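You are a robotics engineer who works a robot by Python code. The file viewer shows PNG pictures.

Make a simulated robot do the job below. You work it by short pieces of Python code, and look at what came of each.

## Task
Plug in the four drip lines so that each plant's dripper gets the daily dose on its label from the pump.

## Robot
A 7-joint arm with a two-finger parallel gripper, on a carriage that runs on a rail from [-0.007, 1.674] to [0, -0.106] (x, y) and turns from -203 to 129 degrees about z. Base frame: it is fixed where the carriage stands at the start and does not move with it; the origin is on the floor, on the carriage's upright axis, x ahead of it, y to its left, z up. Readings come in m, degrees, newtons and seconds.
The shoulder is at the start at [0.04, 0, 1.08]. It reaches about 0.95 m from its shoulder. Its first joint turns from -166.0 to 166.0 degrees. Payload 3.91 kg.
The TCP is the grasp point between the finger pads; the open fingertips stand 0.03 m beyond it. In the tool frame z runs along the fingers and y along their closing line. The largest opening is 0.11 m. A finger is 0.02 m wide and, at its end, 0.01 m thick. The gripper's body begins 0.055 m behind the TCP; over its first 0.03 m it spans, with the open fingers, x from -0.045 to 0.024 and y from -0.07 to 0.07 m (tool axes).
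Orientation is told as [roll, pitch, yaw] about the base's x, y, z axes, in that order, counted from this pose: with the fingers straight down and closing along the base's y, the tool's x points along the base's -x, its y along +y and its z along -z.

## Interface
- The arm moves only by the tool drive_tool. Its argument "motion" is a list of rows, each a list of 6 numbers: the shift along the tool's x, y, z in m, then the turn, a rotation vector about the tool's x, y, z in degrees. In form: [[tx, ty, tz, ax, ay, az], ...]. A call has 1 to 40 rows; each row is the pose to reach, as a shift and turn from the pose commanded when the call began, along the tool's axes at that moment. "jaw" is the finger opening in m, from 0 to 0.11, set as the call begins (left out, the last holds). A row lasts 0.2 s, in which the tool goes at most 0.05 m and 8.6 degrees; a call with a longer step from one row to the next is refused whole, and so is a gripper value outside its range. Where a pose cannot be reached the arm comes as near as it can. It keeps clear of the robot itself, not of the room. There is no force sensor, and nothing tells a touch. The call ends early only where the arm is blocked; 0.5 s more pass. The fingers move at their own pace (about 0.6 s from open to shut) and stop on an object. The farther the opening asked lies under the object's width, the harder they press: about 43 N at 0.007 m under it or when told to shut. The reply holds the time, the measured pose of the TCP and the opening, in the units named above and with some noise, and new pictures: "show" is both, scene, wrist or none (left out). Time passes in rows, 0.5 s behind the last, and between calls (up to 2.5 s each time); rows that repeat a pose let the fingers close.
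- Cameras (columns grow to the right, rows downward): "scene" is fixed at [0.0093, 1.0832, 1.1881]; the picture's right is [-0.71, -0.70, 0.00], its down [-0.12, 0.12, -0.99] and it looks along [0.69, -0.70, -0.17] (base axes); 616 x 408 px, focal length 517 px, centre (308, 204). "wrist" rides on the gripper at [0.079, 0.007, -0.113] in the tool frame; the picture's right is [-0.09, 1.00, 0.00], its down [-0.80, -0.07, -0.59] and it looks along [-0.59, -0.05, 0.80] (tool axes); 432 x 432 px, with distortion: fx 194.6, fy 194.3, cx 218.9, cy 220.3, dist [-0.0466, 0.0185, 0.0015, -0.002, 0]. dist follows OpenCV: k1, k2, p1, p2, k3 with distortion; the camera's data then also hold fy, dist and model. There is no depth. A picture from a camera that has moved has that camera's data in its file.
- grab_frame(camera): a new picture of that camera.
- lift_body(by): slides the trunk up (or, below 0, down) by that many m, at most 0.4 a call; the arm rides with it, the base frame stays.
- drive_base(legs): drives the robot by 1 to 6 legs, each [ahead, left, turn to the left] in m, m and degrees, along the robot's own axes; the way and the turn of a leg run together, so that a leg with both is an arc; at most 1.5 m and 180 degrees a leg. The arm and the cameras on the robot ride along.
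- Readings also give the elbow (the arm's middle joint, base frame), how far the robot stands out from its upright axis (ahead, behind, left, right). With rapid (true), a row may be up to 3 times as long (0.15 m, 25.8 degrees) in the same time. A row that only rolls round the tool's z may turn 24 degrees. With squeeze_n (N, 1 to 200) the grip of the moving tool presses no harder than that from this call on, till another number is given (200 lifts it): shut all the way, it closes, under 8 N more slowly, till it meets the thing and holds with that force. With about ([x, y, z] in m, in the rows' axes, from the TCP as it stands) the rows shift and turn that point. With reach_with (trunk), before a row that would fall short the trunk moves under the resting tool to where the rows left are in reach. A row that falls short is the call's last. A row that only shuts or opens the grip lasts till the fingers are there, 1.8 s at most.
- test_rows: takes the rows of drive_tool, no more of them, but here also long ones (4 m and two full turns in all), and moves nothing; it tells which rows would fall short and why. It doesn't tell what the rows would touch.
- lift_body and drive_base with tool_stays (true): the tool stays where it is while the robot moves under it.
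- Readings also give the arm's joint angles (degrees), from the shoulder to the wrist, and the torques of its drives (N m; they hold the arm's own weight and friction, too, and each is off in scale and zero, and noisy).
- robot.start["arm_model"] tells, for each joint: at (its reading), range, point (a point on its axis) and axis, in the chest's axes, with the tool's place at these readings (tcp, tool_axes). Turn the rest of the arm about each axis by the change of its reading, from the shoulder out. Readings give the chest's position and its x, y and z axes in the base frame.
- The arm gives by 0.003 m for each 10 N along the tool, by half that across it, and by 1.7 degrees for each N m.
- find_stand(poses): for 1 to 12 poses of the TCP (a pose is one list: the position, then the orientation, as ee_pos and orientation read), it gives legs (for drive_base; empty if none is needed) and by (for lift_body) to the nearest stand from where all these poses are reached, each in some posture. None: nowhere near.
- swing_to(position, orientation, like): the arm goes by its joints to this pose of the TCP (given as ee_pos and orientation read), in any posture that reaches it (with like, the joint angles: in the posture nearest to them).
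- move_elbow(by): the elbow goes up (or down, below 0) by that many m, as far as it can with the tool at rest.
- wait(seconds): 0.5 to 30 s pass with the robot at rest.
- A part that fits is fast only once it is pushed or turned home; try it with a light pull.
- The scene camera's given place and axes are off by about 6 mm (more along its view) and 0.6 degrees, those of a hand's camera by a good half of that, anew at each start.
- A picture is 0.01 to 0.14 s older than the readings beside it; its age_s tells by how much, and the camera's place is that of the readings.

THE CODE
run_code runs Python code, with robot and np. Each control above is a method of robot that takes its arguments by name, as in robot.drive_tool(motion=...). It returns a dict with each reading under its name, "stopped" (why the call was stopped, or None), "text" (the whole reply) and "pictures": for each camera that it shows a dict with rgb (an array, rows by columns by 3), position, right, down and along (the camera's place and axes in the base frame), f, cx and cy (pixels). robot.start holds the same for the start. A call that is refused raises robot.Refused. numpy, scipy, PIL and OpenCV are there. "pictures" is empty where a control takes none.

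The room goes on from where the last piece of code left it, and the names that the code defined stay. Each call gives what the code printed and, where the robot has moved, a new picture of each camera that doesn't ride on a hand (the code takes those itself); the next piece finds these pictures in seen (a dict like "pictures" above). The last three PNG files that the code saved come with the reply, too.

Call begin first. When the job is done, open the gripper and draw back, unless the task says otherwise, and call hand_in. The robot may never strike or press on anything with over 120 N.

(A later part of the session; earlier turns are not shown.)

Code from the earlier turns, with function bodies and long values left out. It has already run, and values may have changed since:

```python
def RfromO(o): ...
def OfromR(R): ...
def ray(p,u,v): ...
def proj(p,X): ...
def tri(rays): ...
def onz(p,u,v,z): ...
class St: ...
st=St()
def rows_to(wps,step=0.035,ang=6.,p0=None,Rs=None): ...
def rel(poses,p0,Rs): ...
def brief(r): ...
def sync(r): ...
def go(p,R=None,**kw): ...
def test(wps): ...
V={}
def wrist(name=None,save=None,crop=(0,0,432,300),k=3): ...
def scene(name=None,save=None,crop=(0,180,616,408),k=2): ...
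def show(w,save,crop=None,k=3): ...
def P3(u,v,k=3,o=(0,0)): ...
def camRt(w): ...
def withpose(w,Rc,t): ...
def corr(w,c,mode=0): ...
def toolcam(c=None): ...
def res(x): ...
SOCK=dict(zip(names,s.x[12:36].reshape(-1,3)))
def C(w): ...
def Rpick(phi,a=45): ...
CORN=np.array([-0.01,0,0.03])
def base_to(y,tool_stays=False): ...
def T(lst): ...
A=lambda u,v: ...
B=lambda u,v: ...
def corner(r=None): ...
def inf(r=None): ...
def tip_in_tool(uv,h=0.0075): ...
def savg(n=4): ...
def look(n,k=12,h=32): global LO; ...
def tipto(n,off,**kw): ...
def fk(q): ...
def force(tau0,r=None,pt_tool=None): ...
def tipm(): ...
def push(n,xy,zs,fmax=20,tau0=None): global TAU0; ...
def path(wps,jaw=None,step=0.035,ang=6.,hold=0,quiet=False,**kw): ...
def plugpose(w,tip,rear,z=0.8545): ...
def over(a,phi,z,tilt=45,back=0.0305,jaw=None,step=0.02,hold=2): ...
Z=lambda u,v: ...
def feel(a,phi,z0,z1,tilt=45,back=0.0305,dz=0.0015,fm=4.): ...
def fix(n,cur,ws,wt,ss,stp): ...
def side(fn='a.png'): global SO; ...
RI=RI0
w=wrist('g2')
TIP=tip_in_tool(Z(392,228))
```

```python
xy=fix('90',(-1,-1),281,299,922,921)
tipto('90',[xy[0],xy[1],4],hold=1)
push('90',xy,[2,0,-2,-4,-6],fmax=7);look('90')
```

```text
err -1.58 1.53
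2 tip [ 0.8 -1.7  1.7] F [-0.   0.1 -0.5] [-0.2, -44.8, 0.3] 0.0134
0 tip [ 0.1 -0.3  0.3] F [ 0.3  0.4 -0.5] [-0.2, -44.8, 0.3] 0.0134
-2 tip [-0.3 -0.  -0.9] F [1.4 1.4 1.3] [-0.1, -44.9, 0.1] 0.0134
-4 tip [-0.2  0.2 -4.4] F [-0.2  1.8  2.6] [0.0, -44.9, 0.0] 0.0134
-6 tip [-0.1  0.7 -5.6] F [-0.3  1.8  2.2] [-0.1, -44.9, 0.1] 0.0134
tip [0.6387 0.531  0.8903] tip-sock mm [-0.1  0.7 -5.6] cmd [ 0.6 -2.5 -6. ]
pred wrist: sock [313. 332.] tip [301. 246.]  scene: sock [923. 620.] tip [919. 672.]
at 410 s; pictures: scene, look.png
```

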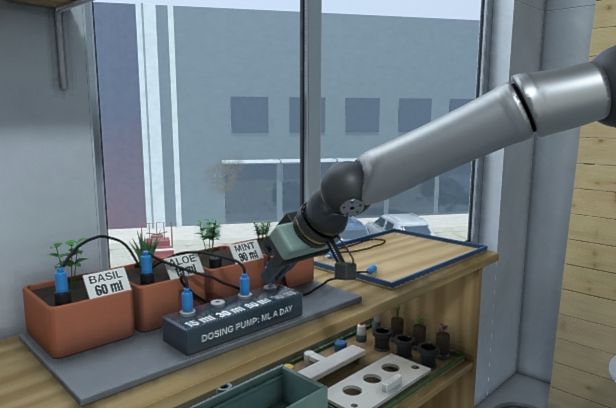

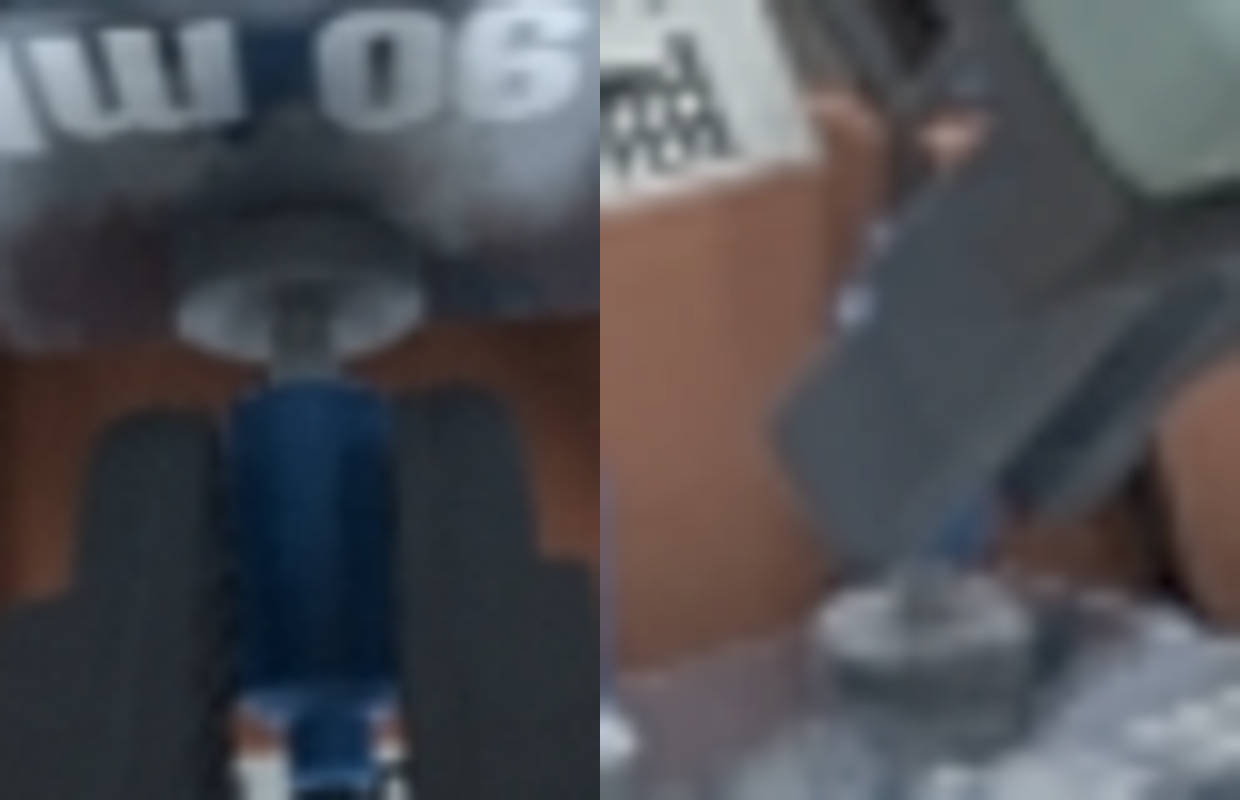

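```python
xy=(0.5,-2.0)
push('90',xy,[-9,-11,-13,-15,-17,-19,-21,-23],fmax=17,tau0=1);look('90')
push('90',xy,[-17,-12,-9,-14,-19,-13],fmax=25,tau0=1)
```

```text
-9 tip [ 0.2 -0.2 -7.9] F [0.1 2.2 4.2] [0.0, -45.1, 0.1] 0.0134
-11 tip [ 0.6 -0.2 -7.8] F [0.6 1.9 5.7] [0.0, -45.2, 0.1] 0.0134
-13 tip [ 0.1  0.8 -8.1] F [0.6 1.8 7.5] [0.0, -45.3, 0.1] 0.0134
-15 tip [-0.5  1.  -8.6] F [1.2 0.3 9.9] [0.1, -45.4, 0.1] 0.0134
-17 tip [ -0.3   0.8 -13.2] F [0.5 1.1 8. ] [-0.1, -45.3, 0.1] 0.0134
-19 tip [ -0.9   0.1 -14. ] F [0.4 1.4 9.8] [0.1, -45.4, 0.0] 0.0134
-21 tip [ -0.9   0.1 -14. ] F [ 1.2  1.6 12.7] [0.1, -45.6, 0.0] 0.0134
-23 tip [ -0.7   0.1 -14. ] F [ 1.6  1.4 16.1] [0.1, -45.9, 0.1] 0.0134
tip [0.6381 0.5305 0.8818] tip-sock mm [ -0.7   0.1 -14. ] cmd [  0.5  -2.  -23. ]
pred wrist: sock [293. 389.] tip [301. 246.]  scene: sock [923. 620.] tip [927. 749.]
-17 tip [ -0.9   0.2 -14. ] F [1.4 1.8 7.7] [0.1, -45.5, 0.1] 0.0134
-12 tip [ -1.1   0.2 -14. ] F [ 1.   1.1 -2.4] [-0.1, -44.8, 0.2] 0.0134
-9 tip [ -0.8  -0.2 -13.1] F [-1.2  1.  -9.4] [-0.3, -44.5, 0.2] 0.0134
-14 tip [ -0.8  -0.1 -12.5] F [-3.9 -0.5 -1.2] [-0.1, -44.7, 0.1] 0.0134
-19 tip [ -0.6   0.  -12.5] F [-3.2 -1.3  7.5] [0.1, -45.3, 0.1] 0.0134
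-13 tip [ -0.7  -0.1 -12.6] F [-3.4 -0.3 -2.3] [-0.2, -44.8, 0.2] 0.0134
at 418 s; pictures: scene, look.png
```

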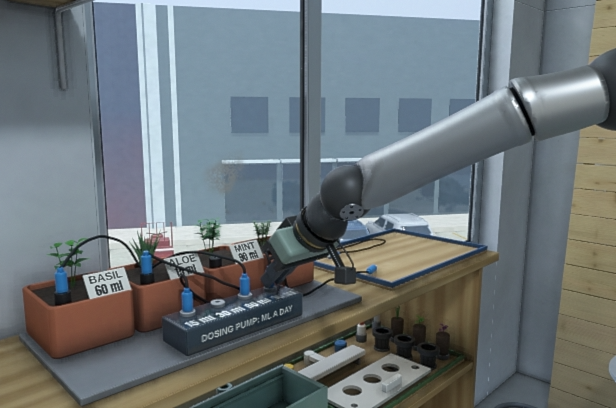

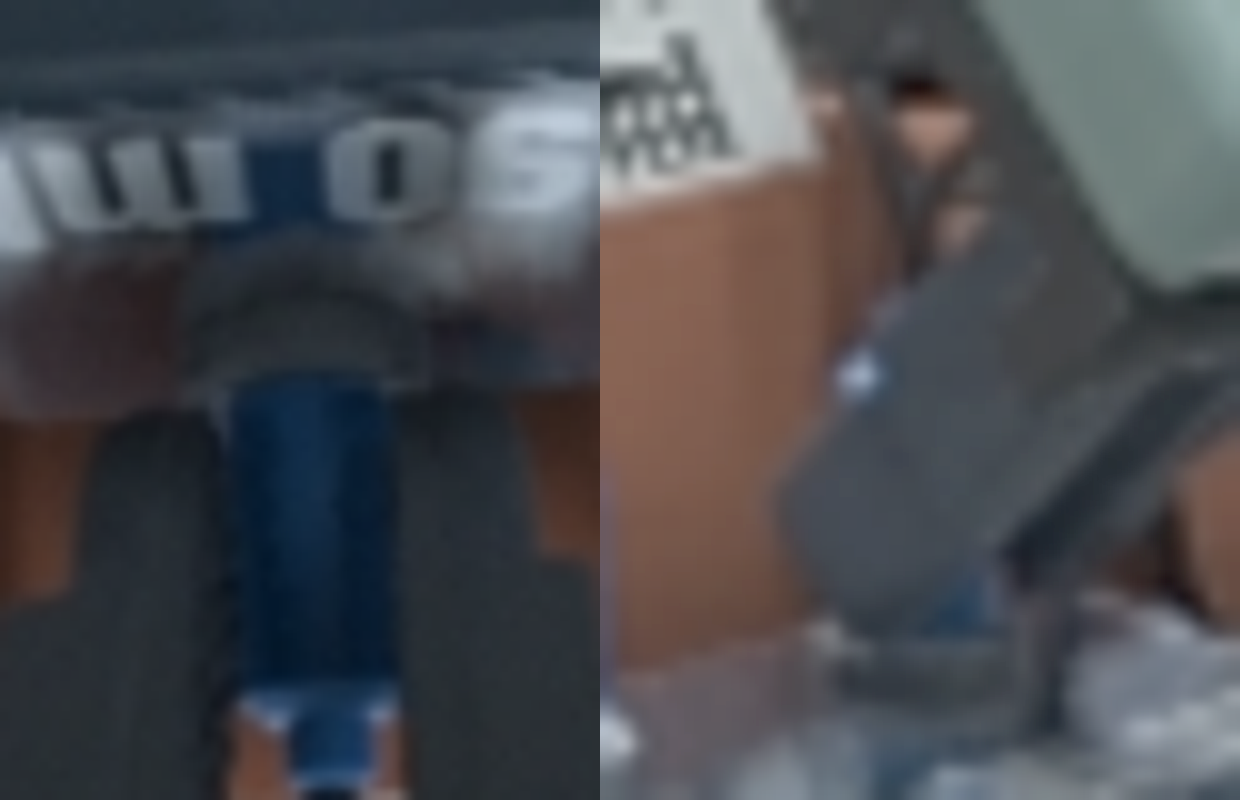

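```python
push('90',(0,-2),[-18,-22,-17,-13.5],fmax=25,tau0=1)
go(st.p,RI,jaw=0.026,hold=2)
go(st.p+np.array([-0.05,0,0.035]),RI,step=0.012)
wrist('w','a.png')
path([([0.55,0.48,1.06],RI),([0.60,0.30,1.03],RfromO([0,0,20]))],jaw=0.04)
R=Rpick(-75,30);path([([0.62,0.24,1.0],RfromO([0,10,90])),(np.array([0.65,0.205,0.93])-R@CORN,R)],hold=1)
wrist('e1','b.png');scene('s','c.png',(130,180,450,380),4)
```

```text
-18 tip [ -0.7  -0.1 -12.6] F [0.6 1.9 4.8] [0.1, -45.2, 0.1] 0.0134
-22 tip [ -0.6   0.9 -13.5] F [ 1.3 -0.  10.7] [0.1, -45.7, -0.1] 0.0134
-17 tip [ -0.7   0.8 -13.4] F [1.  0.7 2.5] [-0.1, -45.4, 0.2] 0.0134
-13.5 tip [ -0.6   0.9 -13.3] F [2.  1.7 0.3] [0.0, -45.3, 0.1] 0.0134
t 421.5 pos [0.6177, 0.5295, 0.9268] ori [0.0, -45.3, 0.1] w 0.0263 q [-68.9, 65.3, -40.2, 65.9, -3.1, 27.9, 61.2] stop None
t 423.2 pos [0.5684, 0.5304, 0.9605] ori [0.0, -45.3, 0.1] w 0.0263 q [-76.4, 59.0, -43.1, 75.4, -4.1, 27.5, 62.9] stop None
t 426.3 pos [0.6005, 0.3032, 1.0291] ori [0.2, 0.0, 20.4] w 0.0405 q [-34.5, 41.9, -14.9, 72.2, 10.9, 67.2, -0.9] stop None
t 430.2 pos [0.6477, 0.2132, 0.9614] ori [-0.1, 29.9, 105.1] w 0.0405 q [-30.8, 51.1, -9.2, 69.9, -24.4, 66.8, -68.9] stop None
at 430 s; pictures: scene, a.png, b.png, c.png
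```

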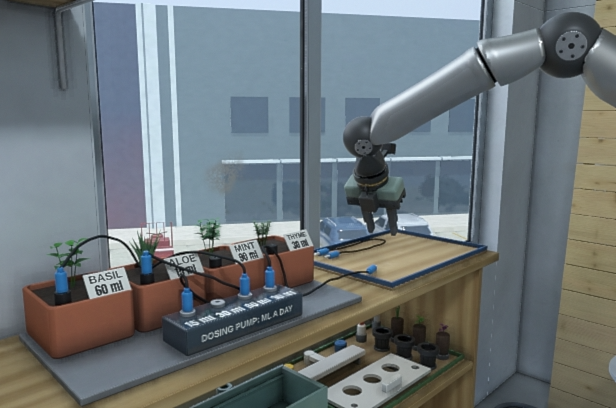

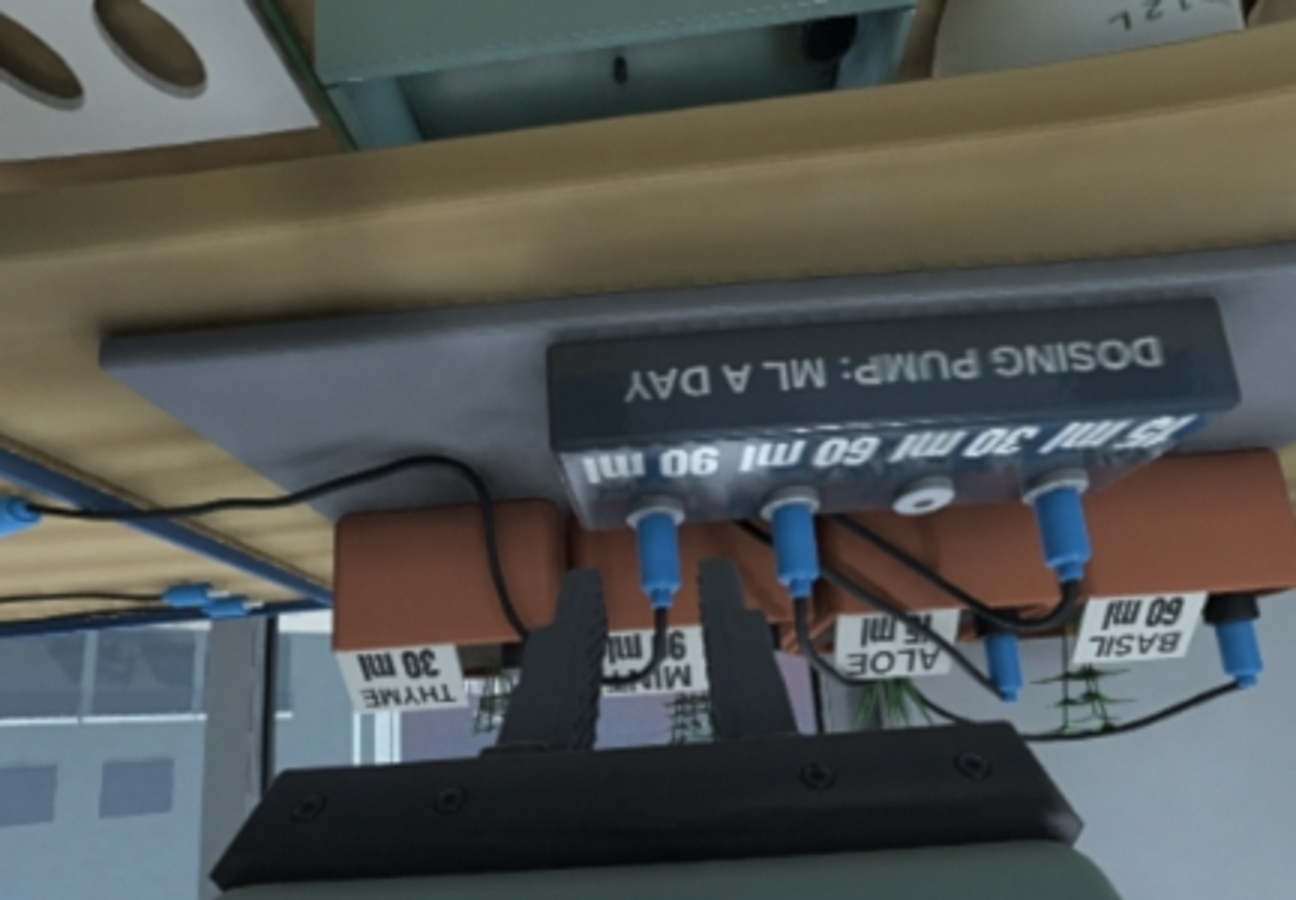

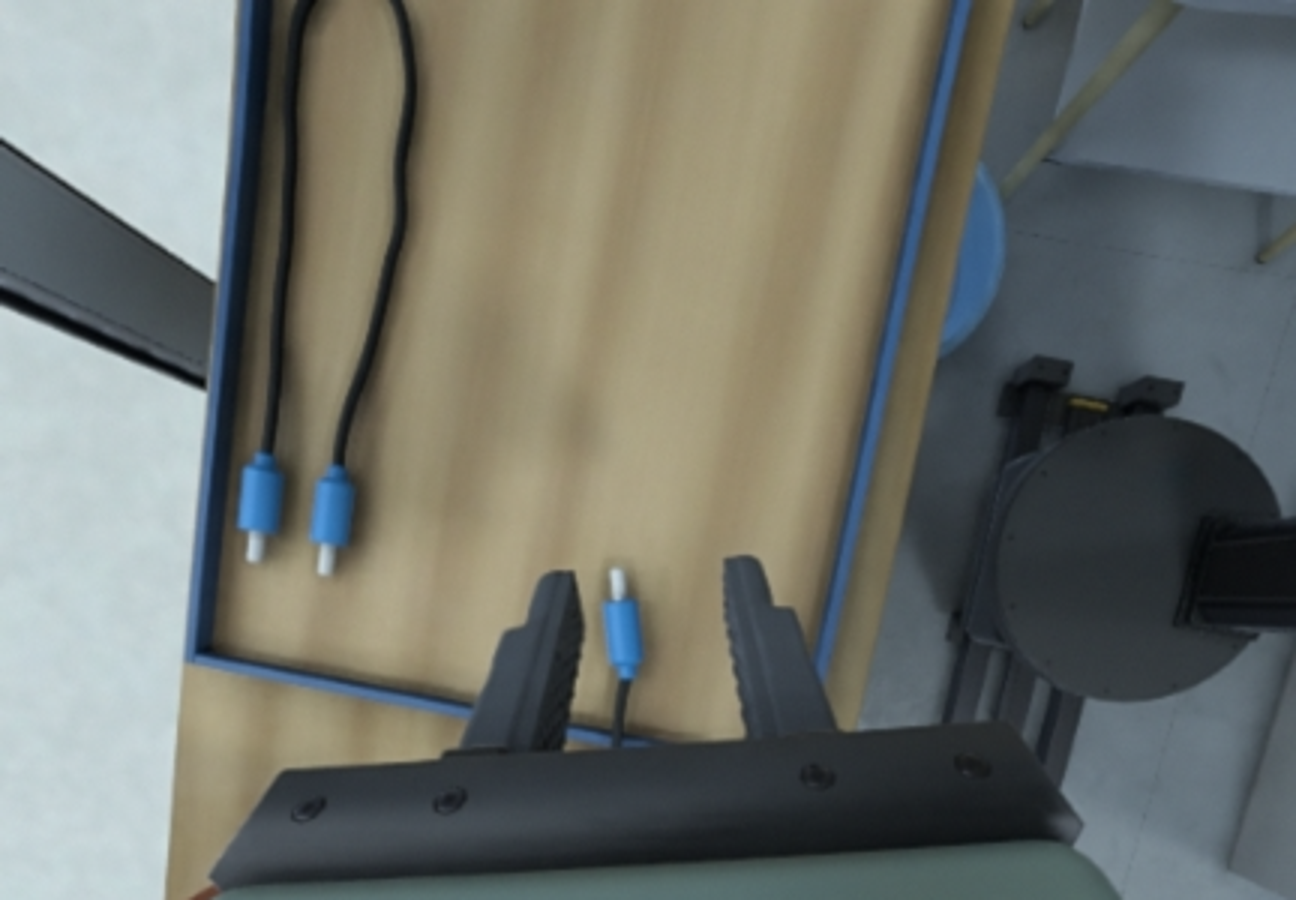

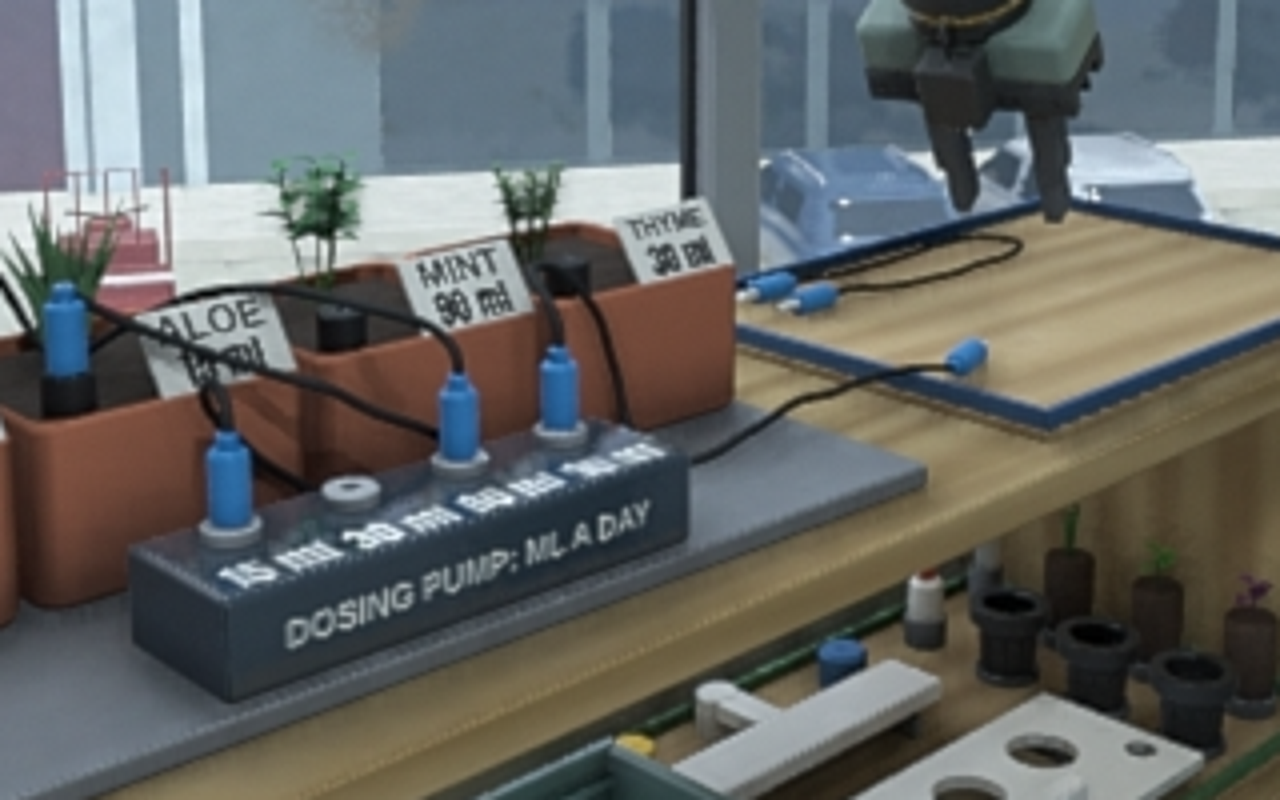

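```python
a,phi=plugpose(V['e1'],P3(616,569),P3(627,676))
over(a,phi,0.87,jaw=0.028);brief(st.last)
w=wrist('e2');show(w,'a.png',(160,140,280,260),7)
```

```text
tip [0.6726 0.1907 0.8545] len 0.04607161653634723 phi -74.15839174236724
corner [0.6638 0.2222 0.8702] dev mm [-0.3  2.3  0.2] ori [0.4, 45.1, 106.0] w 0.0283 tau [0.68, -20.98, -4.04, -10.35, -1.15, 0.44, 0.14]
t 431.5 pos [0.6601, 0.2359, 0.8985] ori [0.4, 45.1, 106.0] w 0.0283 q [-37.6, 64.8, -14.6, 60.1, -31.8, 72.0, -61.3] stop None
at 432 s; pictures: scene, a.png
```

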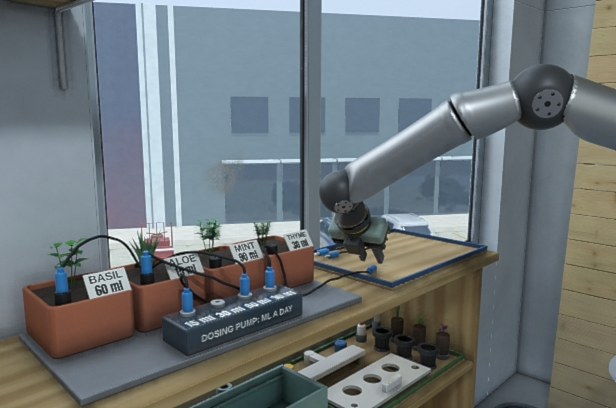

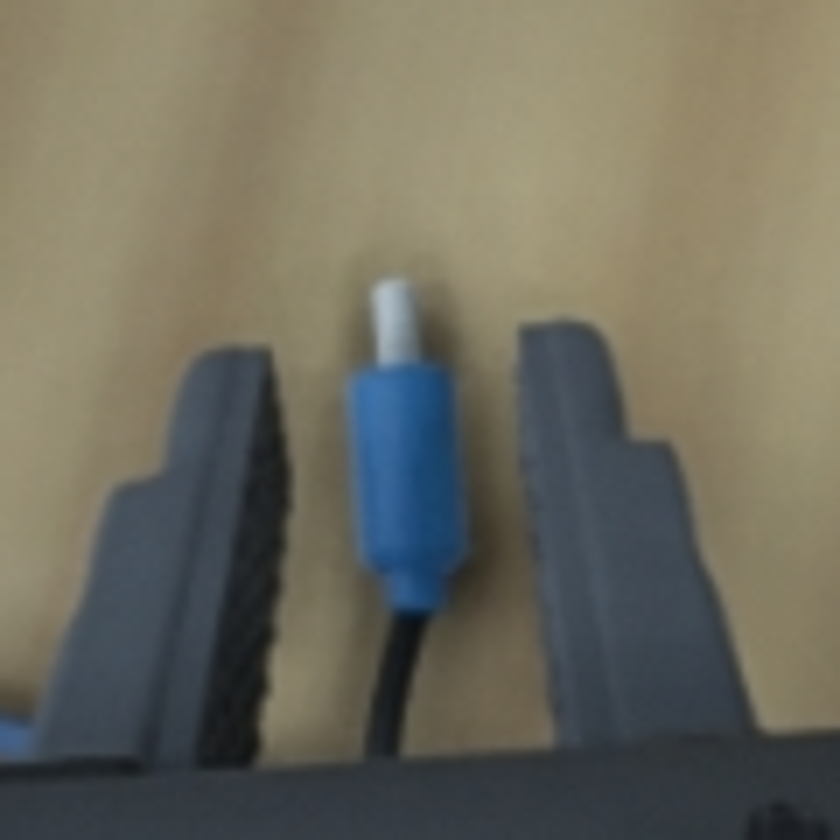

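```python
z,f=feel(a,phi,0.859,0.8475,dz=0.003,back=0.0285)
w=wrist('e3');show(w,'a.png',(160,140,280,260),7)
```

```text
0.856 [0.6645 0.2184 0.8557] [-0.2 -0.2 -0.5]
0.853 [0.6636 0.219  0.8532] [-0.5  0.2  0.3]
0.85 [0.6631 0.2181 0.8506] [-0.2  0.1  0.2]
0.847 [0.6646 0.2183 0.8485] [-0.3  0.1  0.1]
at 434 s; pictures: scene, a.png
```

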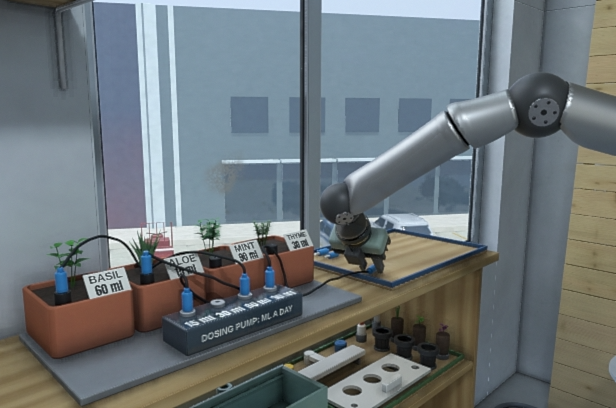

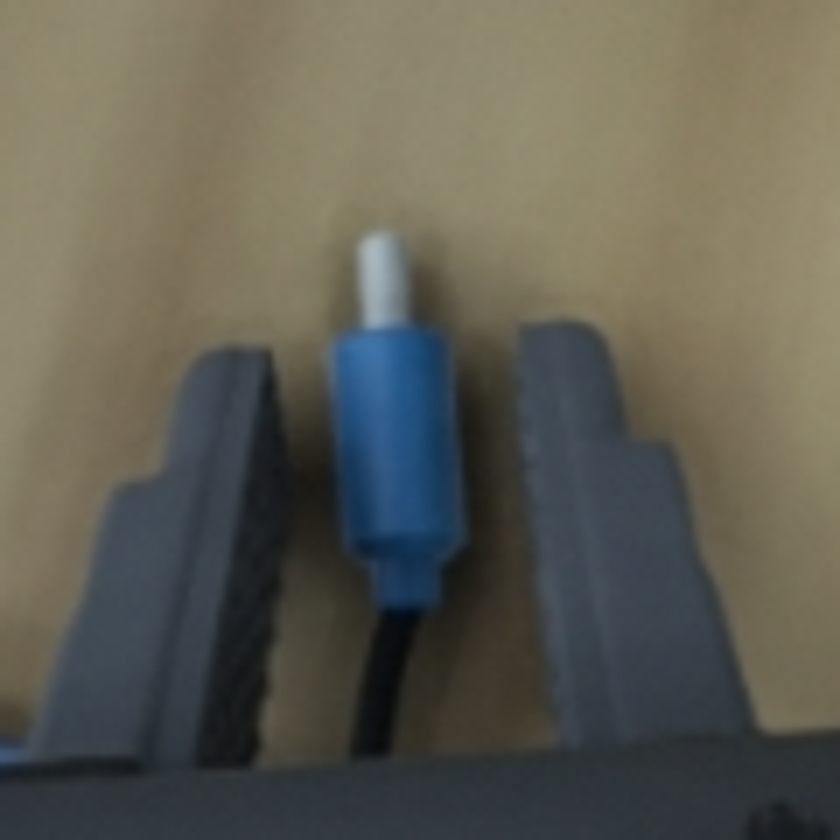

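```python
over(a,phi,0.8462,back=0.0285,step=0.005,hold=1)
go(st.p,st.R,jaw=0.0,hold=4,quiet=True);inf()
go(st.p+[-0.003,0.01,0.06],st.R,step=0.015,quiet=True);inf()
w=wrist('g2');show(w,'a.png',(160,140,280,260),7)
path([([0.64,0.26,1.02],st.R),([0.62,0.26,1.06],RfromO([0,0,80])),([0.60,0.24,1.07],RI)],step=0.02,ang=5)
r=base_to(0.30,tool_stays=True)
tgt=SOCK['mint']+[-0.01,0,0.07]-RI@TIP
path([([0.675,0.40,1.06],RI),(tgt,RI)],step=0.015)
scene('s','b.png',(80,130,400,380),4);wrist('w','c.png')
```

```text
corner [0.665  0.2206 0.847 ] dev mm [0.3 2.6 0.8] ori [0.5, 45.0, 106.1] w 0.0283 tau [1.03, -20.74, -3.88, -10.64, -1.06, 0.66, 0.1]
corner [0.6649 0.2205 0.847 ] dev mm [0.2 2.5 0.8] ori [0.5, 45.0, 106.1] w 0.0132 tau [0.78, -20.92, -3.99, -10.42, -1.1, 0.63, 0.13]
corner [0.6615 0.2299 0.9081] dev mm [-0.2  1.9  1.9] ori [0.5, 45.0, 106.1] w 0.0132 tau [0.71, -20.06, -4.39, -10.62, -1.32, 0.58, 0.17]
t 445.1 pos [0.599, 0.2403, 1.0704] ori [-0.2, -45.0, 0.0] w 0.0132 q [-65.6, 28.3, -48.5, 110.2, 4.3, 9.1, 25.1] stop None
t 451.2 pos [0.5998, 0.2401, 1.0695] ori [-0.3, -45.0, -0.1] w 0.0132 q [28.0, 16.1, 22.3, 119.0, -6.0, 1.5, -2.7] stop None
[-0.0002, 0.3016, 0.1] [0.0001, 0.3014, 1.0816]
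t 456.4 pos [0.696, 0.5771, 1.0528] ori [-0.2, -44.8, 0.4] w 0.0132 q [-50.9, 41.6, -34.8, 85.9, 1.4, 17.8, 30.4] stop None
at 456 s; pictures: scene, a.png, b.png, c.png
```

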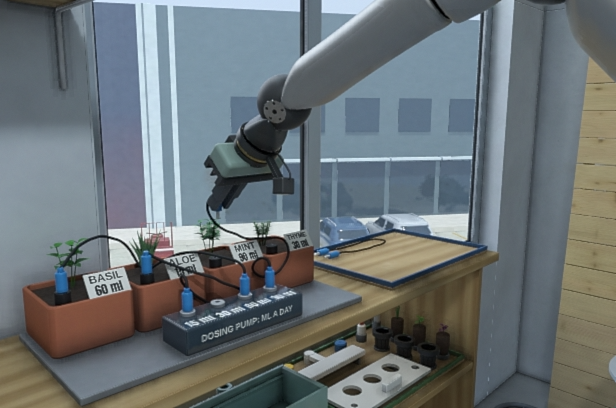

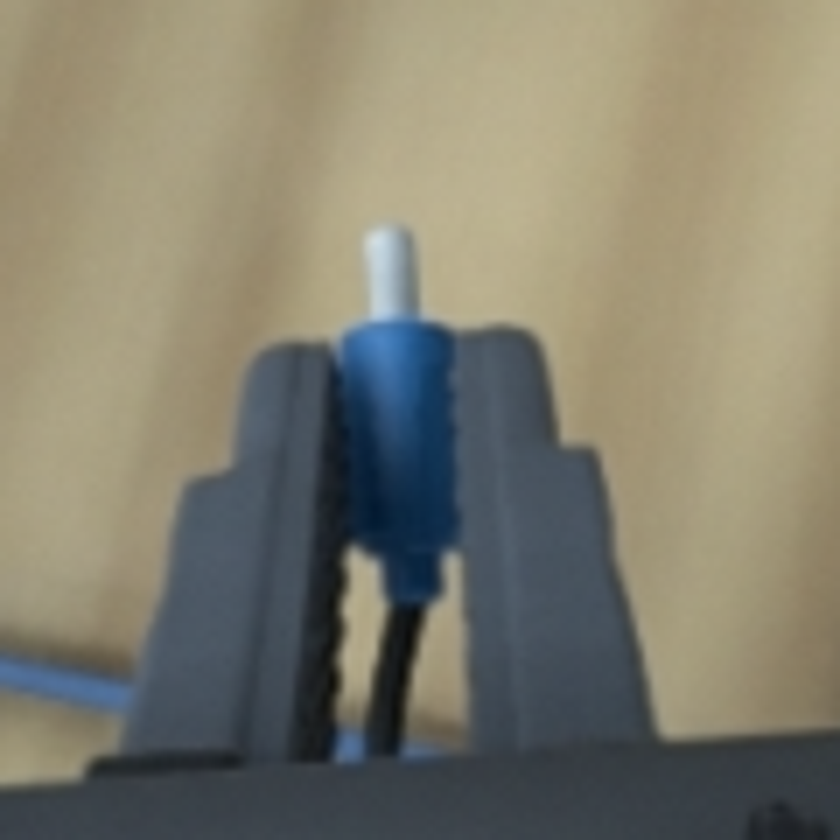

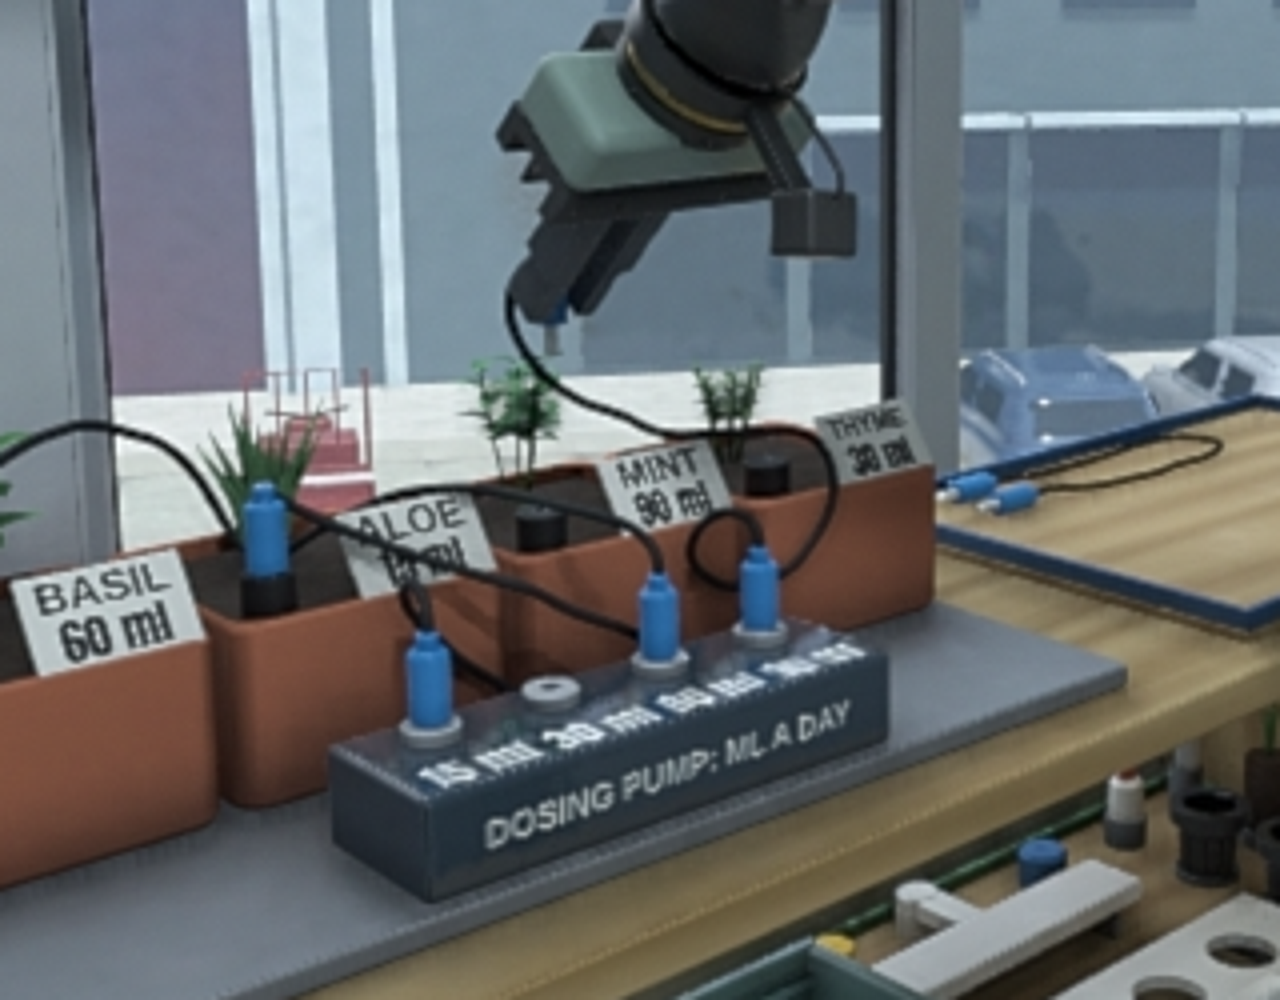

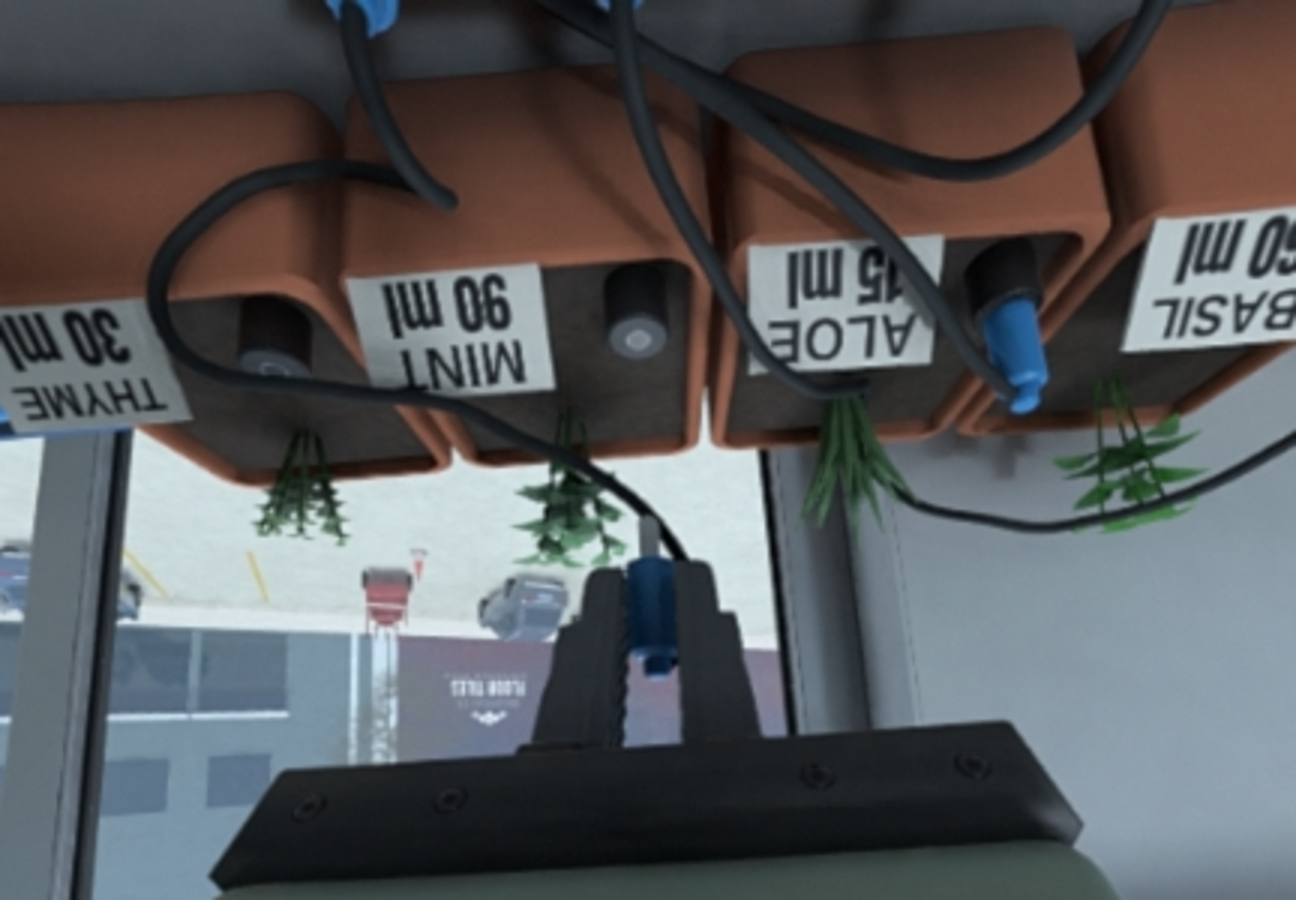

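```python
TIP=tip_in_tool(Z(388,226));print(TIP)
path([([0.67,0.58,1.07],RfromO([0,0,-30]))],step=0.015,ang=6,hold=2)
scene('s','a.png',(80,130,400,380),3)
path([(tgt,RI)],step=0.015,ang=6,hold=2)
scene('s','b.png',(80,130,400,380),4);wrist('w','c.png')
```

```text
[ 0.0174 -0.0003  0.0468]
t 458.8 pos [0.6687, 0.5787, 1.0705] ori [0.2, 0.1, -29.8] w 0.0132 q [-32.4, 54.6, -24.0, 43.6, 19.7, 84.6, 46.0] stop None
t 461.1 pos [0.6956, 0.5766, 1.0534] ori [0.1, -45.1, -0.1] w 0.0132 q [-50.7, 41.2, -34.3, 86.4, 0.1, 17.4, 31.6] stop None
at 461 s; pictures: scene, a.png, b.png, c.png
```

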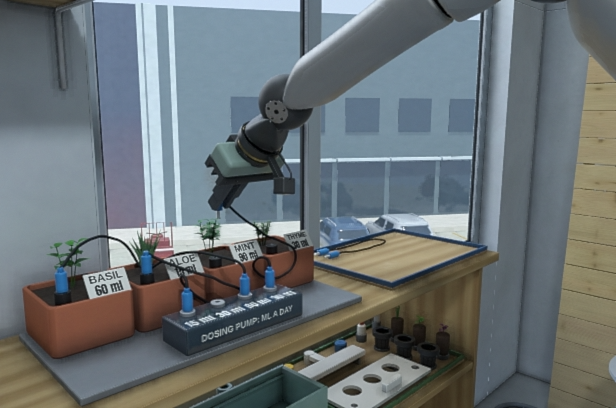

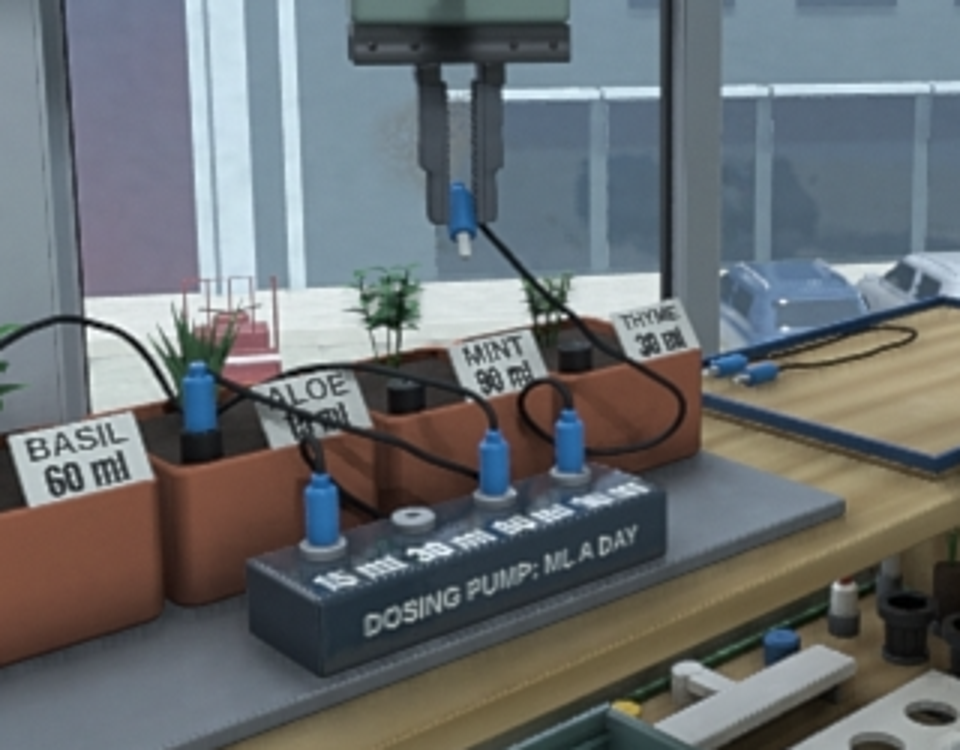

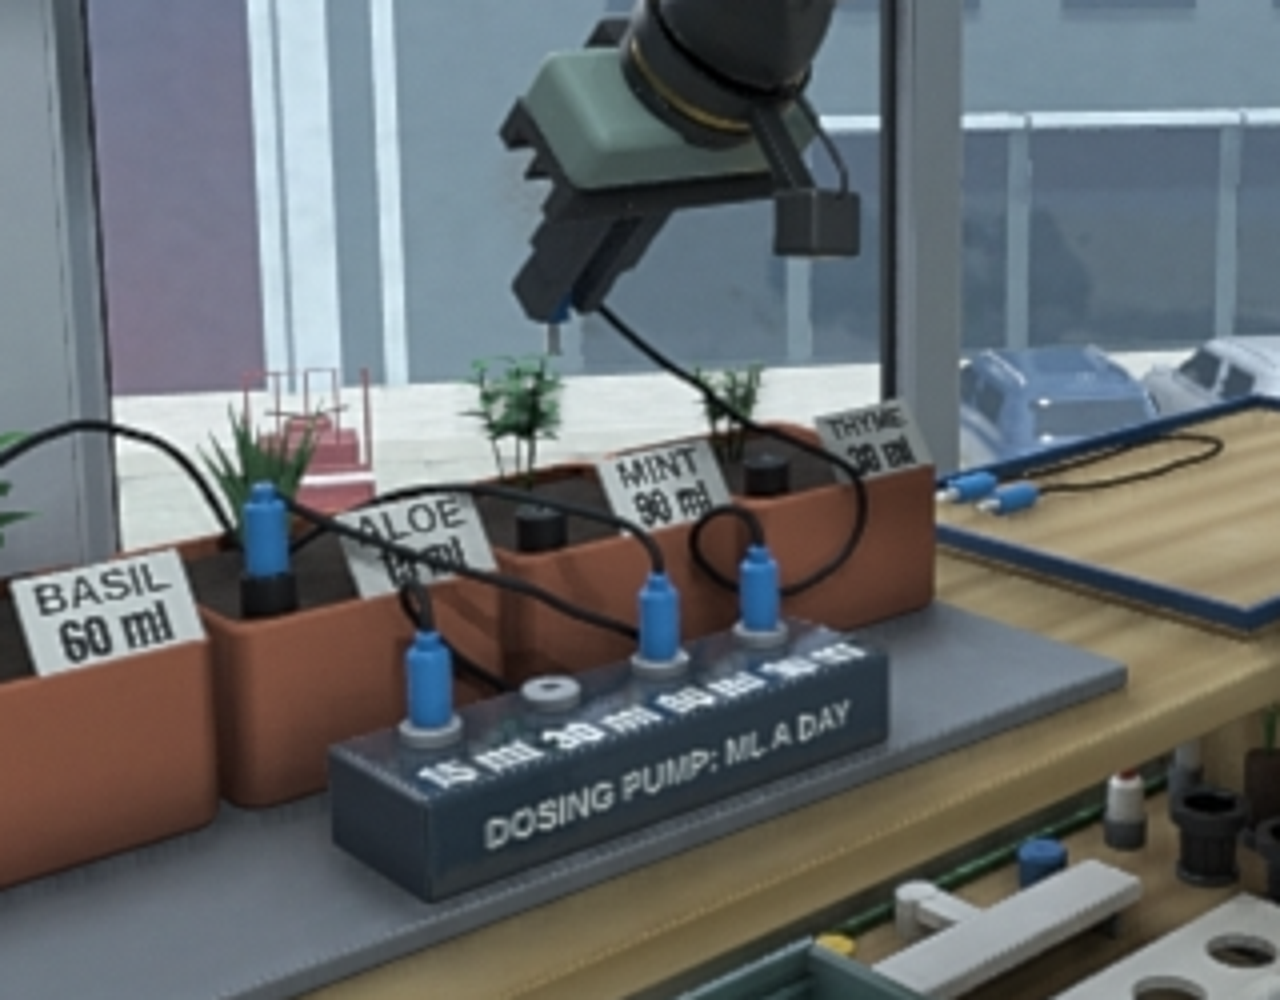

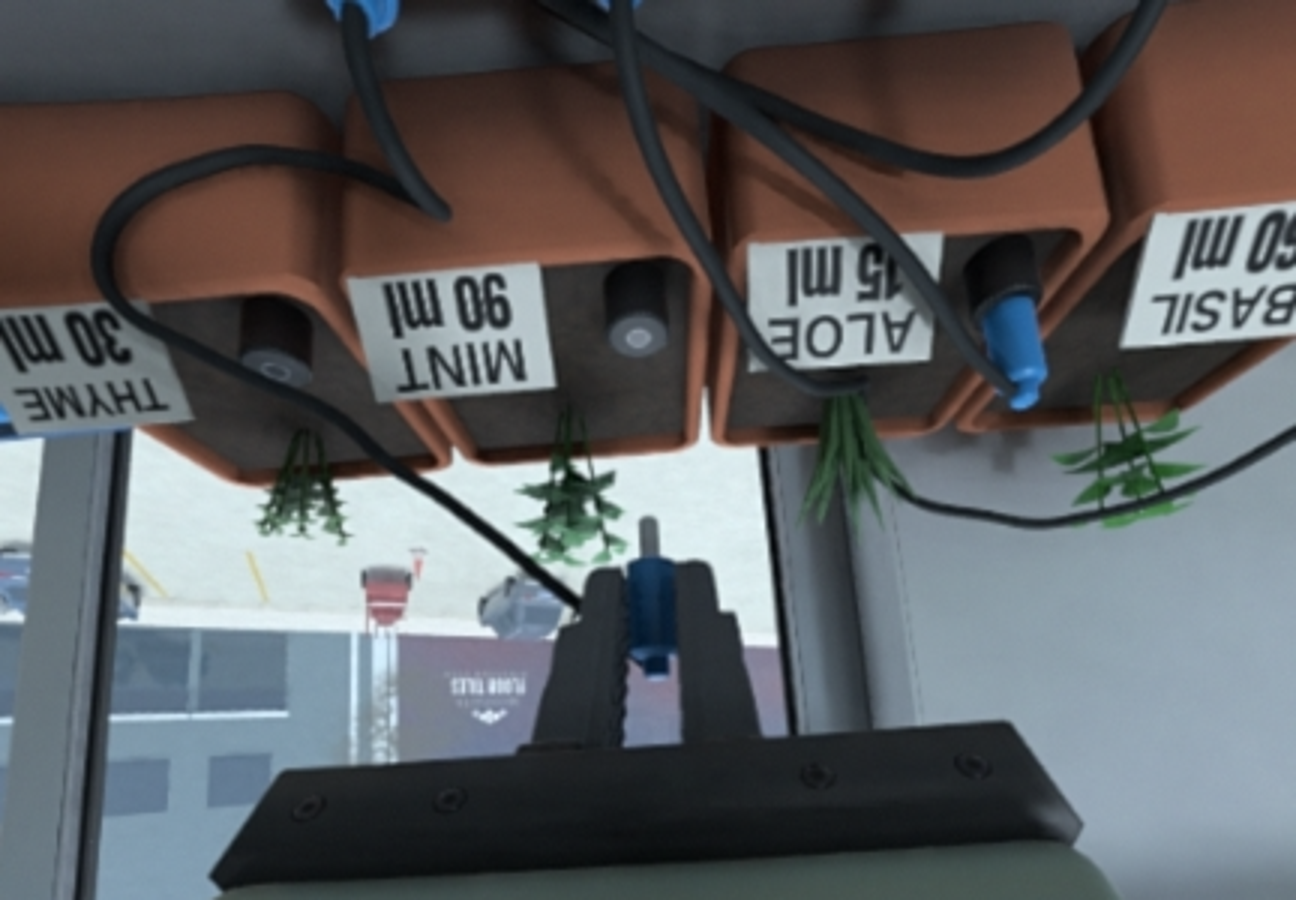

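```python
tipto('mint',[-22,0,20],step=0.012);tipto('mint',[-1,0,6],step=0.008,hold=2)
scene('s','a.png',(80,130,400,380),4);wrist('w','b.png');look('mint')
```

```text
tip [0.7262 0.576  0.9435] tip-sock mm [-0.4 -0.5  6.4] cmd [-1.  0.  6.]
pred wrist: sock [288. 191.] tip [295. 244.]  scene: sock [930. 624.] tip [934. 566.]
at 466 s; pictures: scene, a.png, b.png, look.png
```

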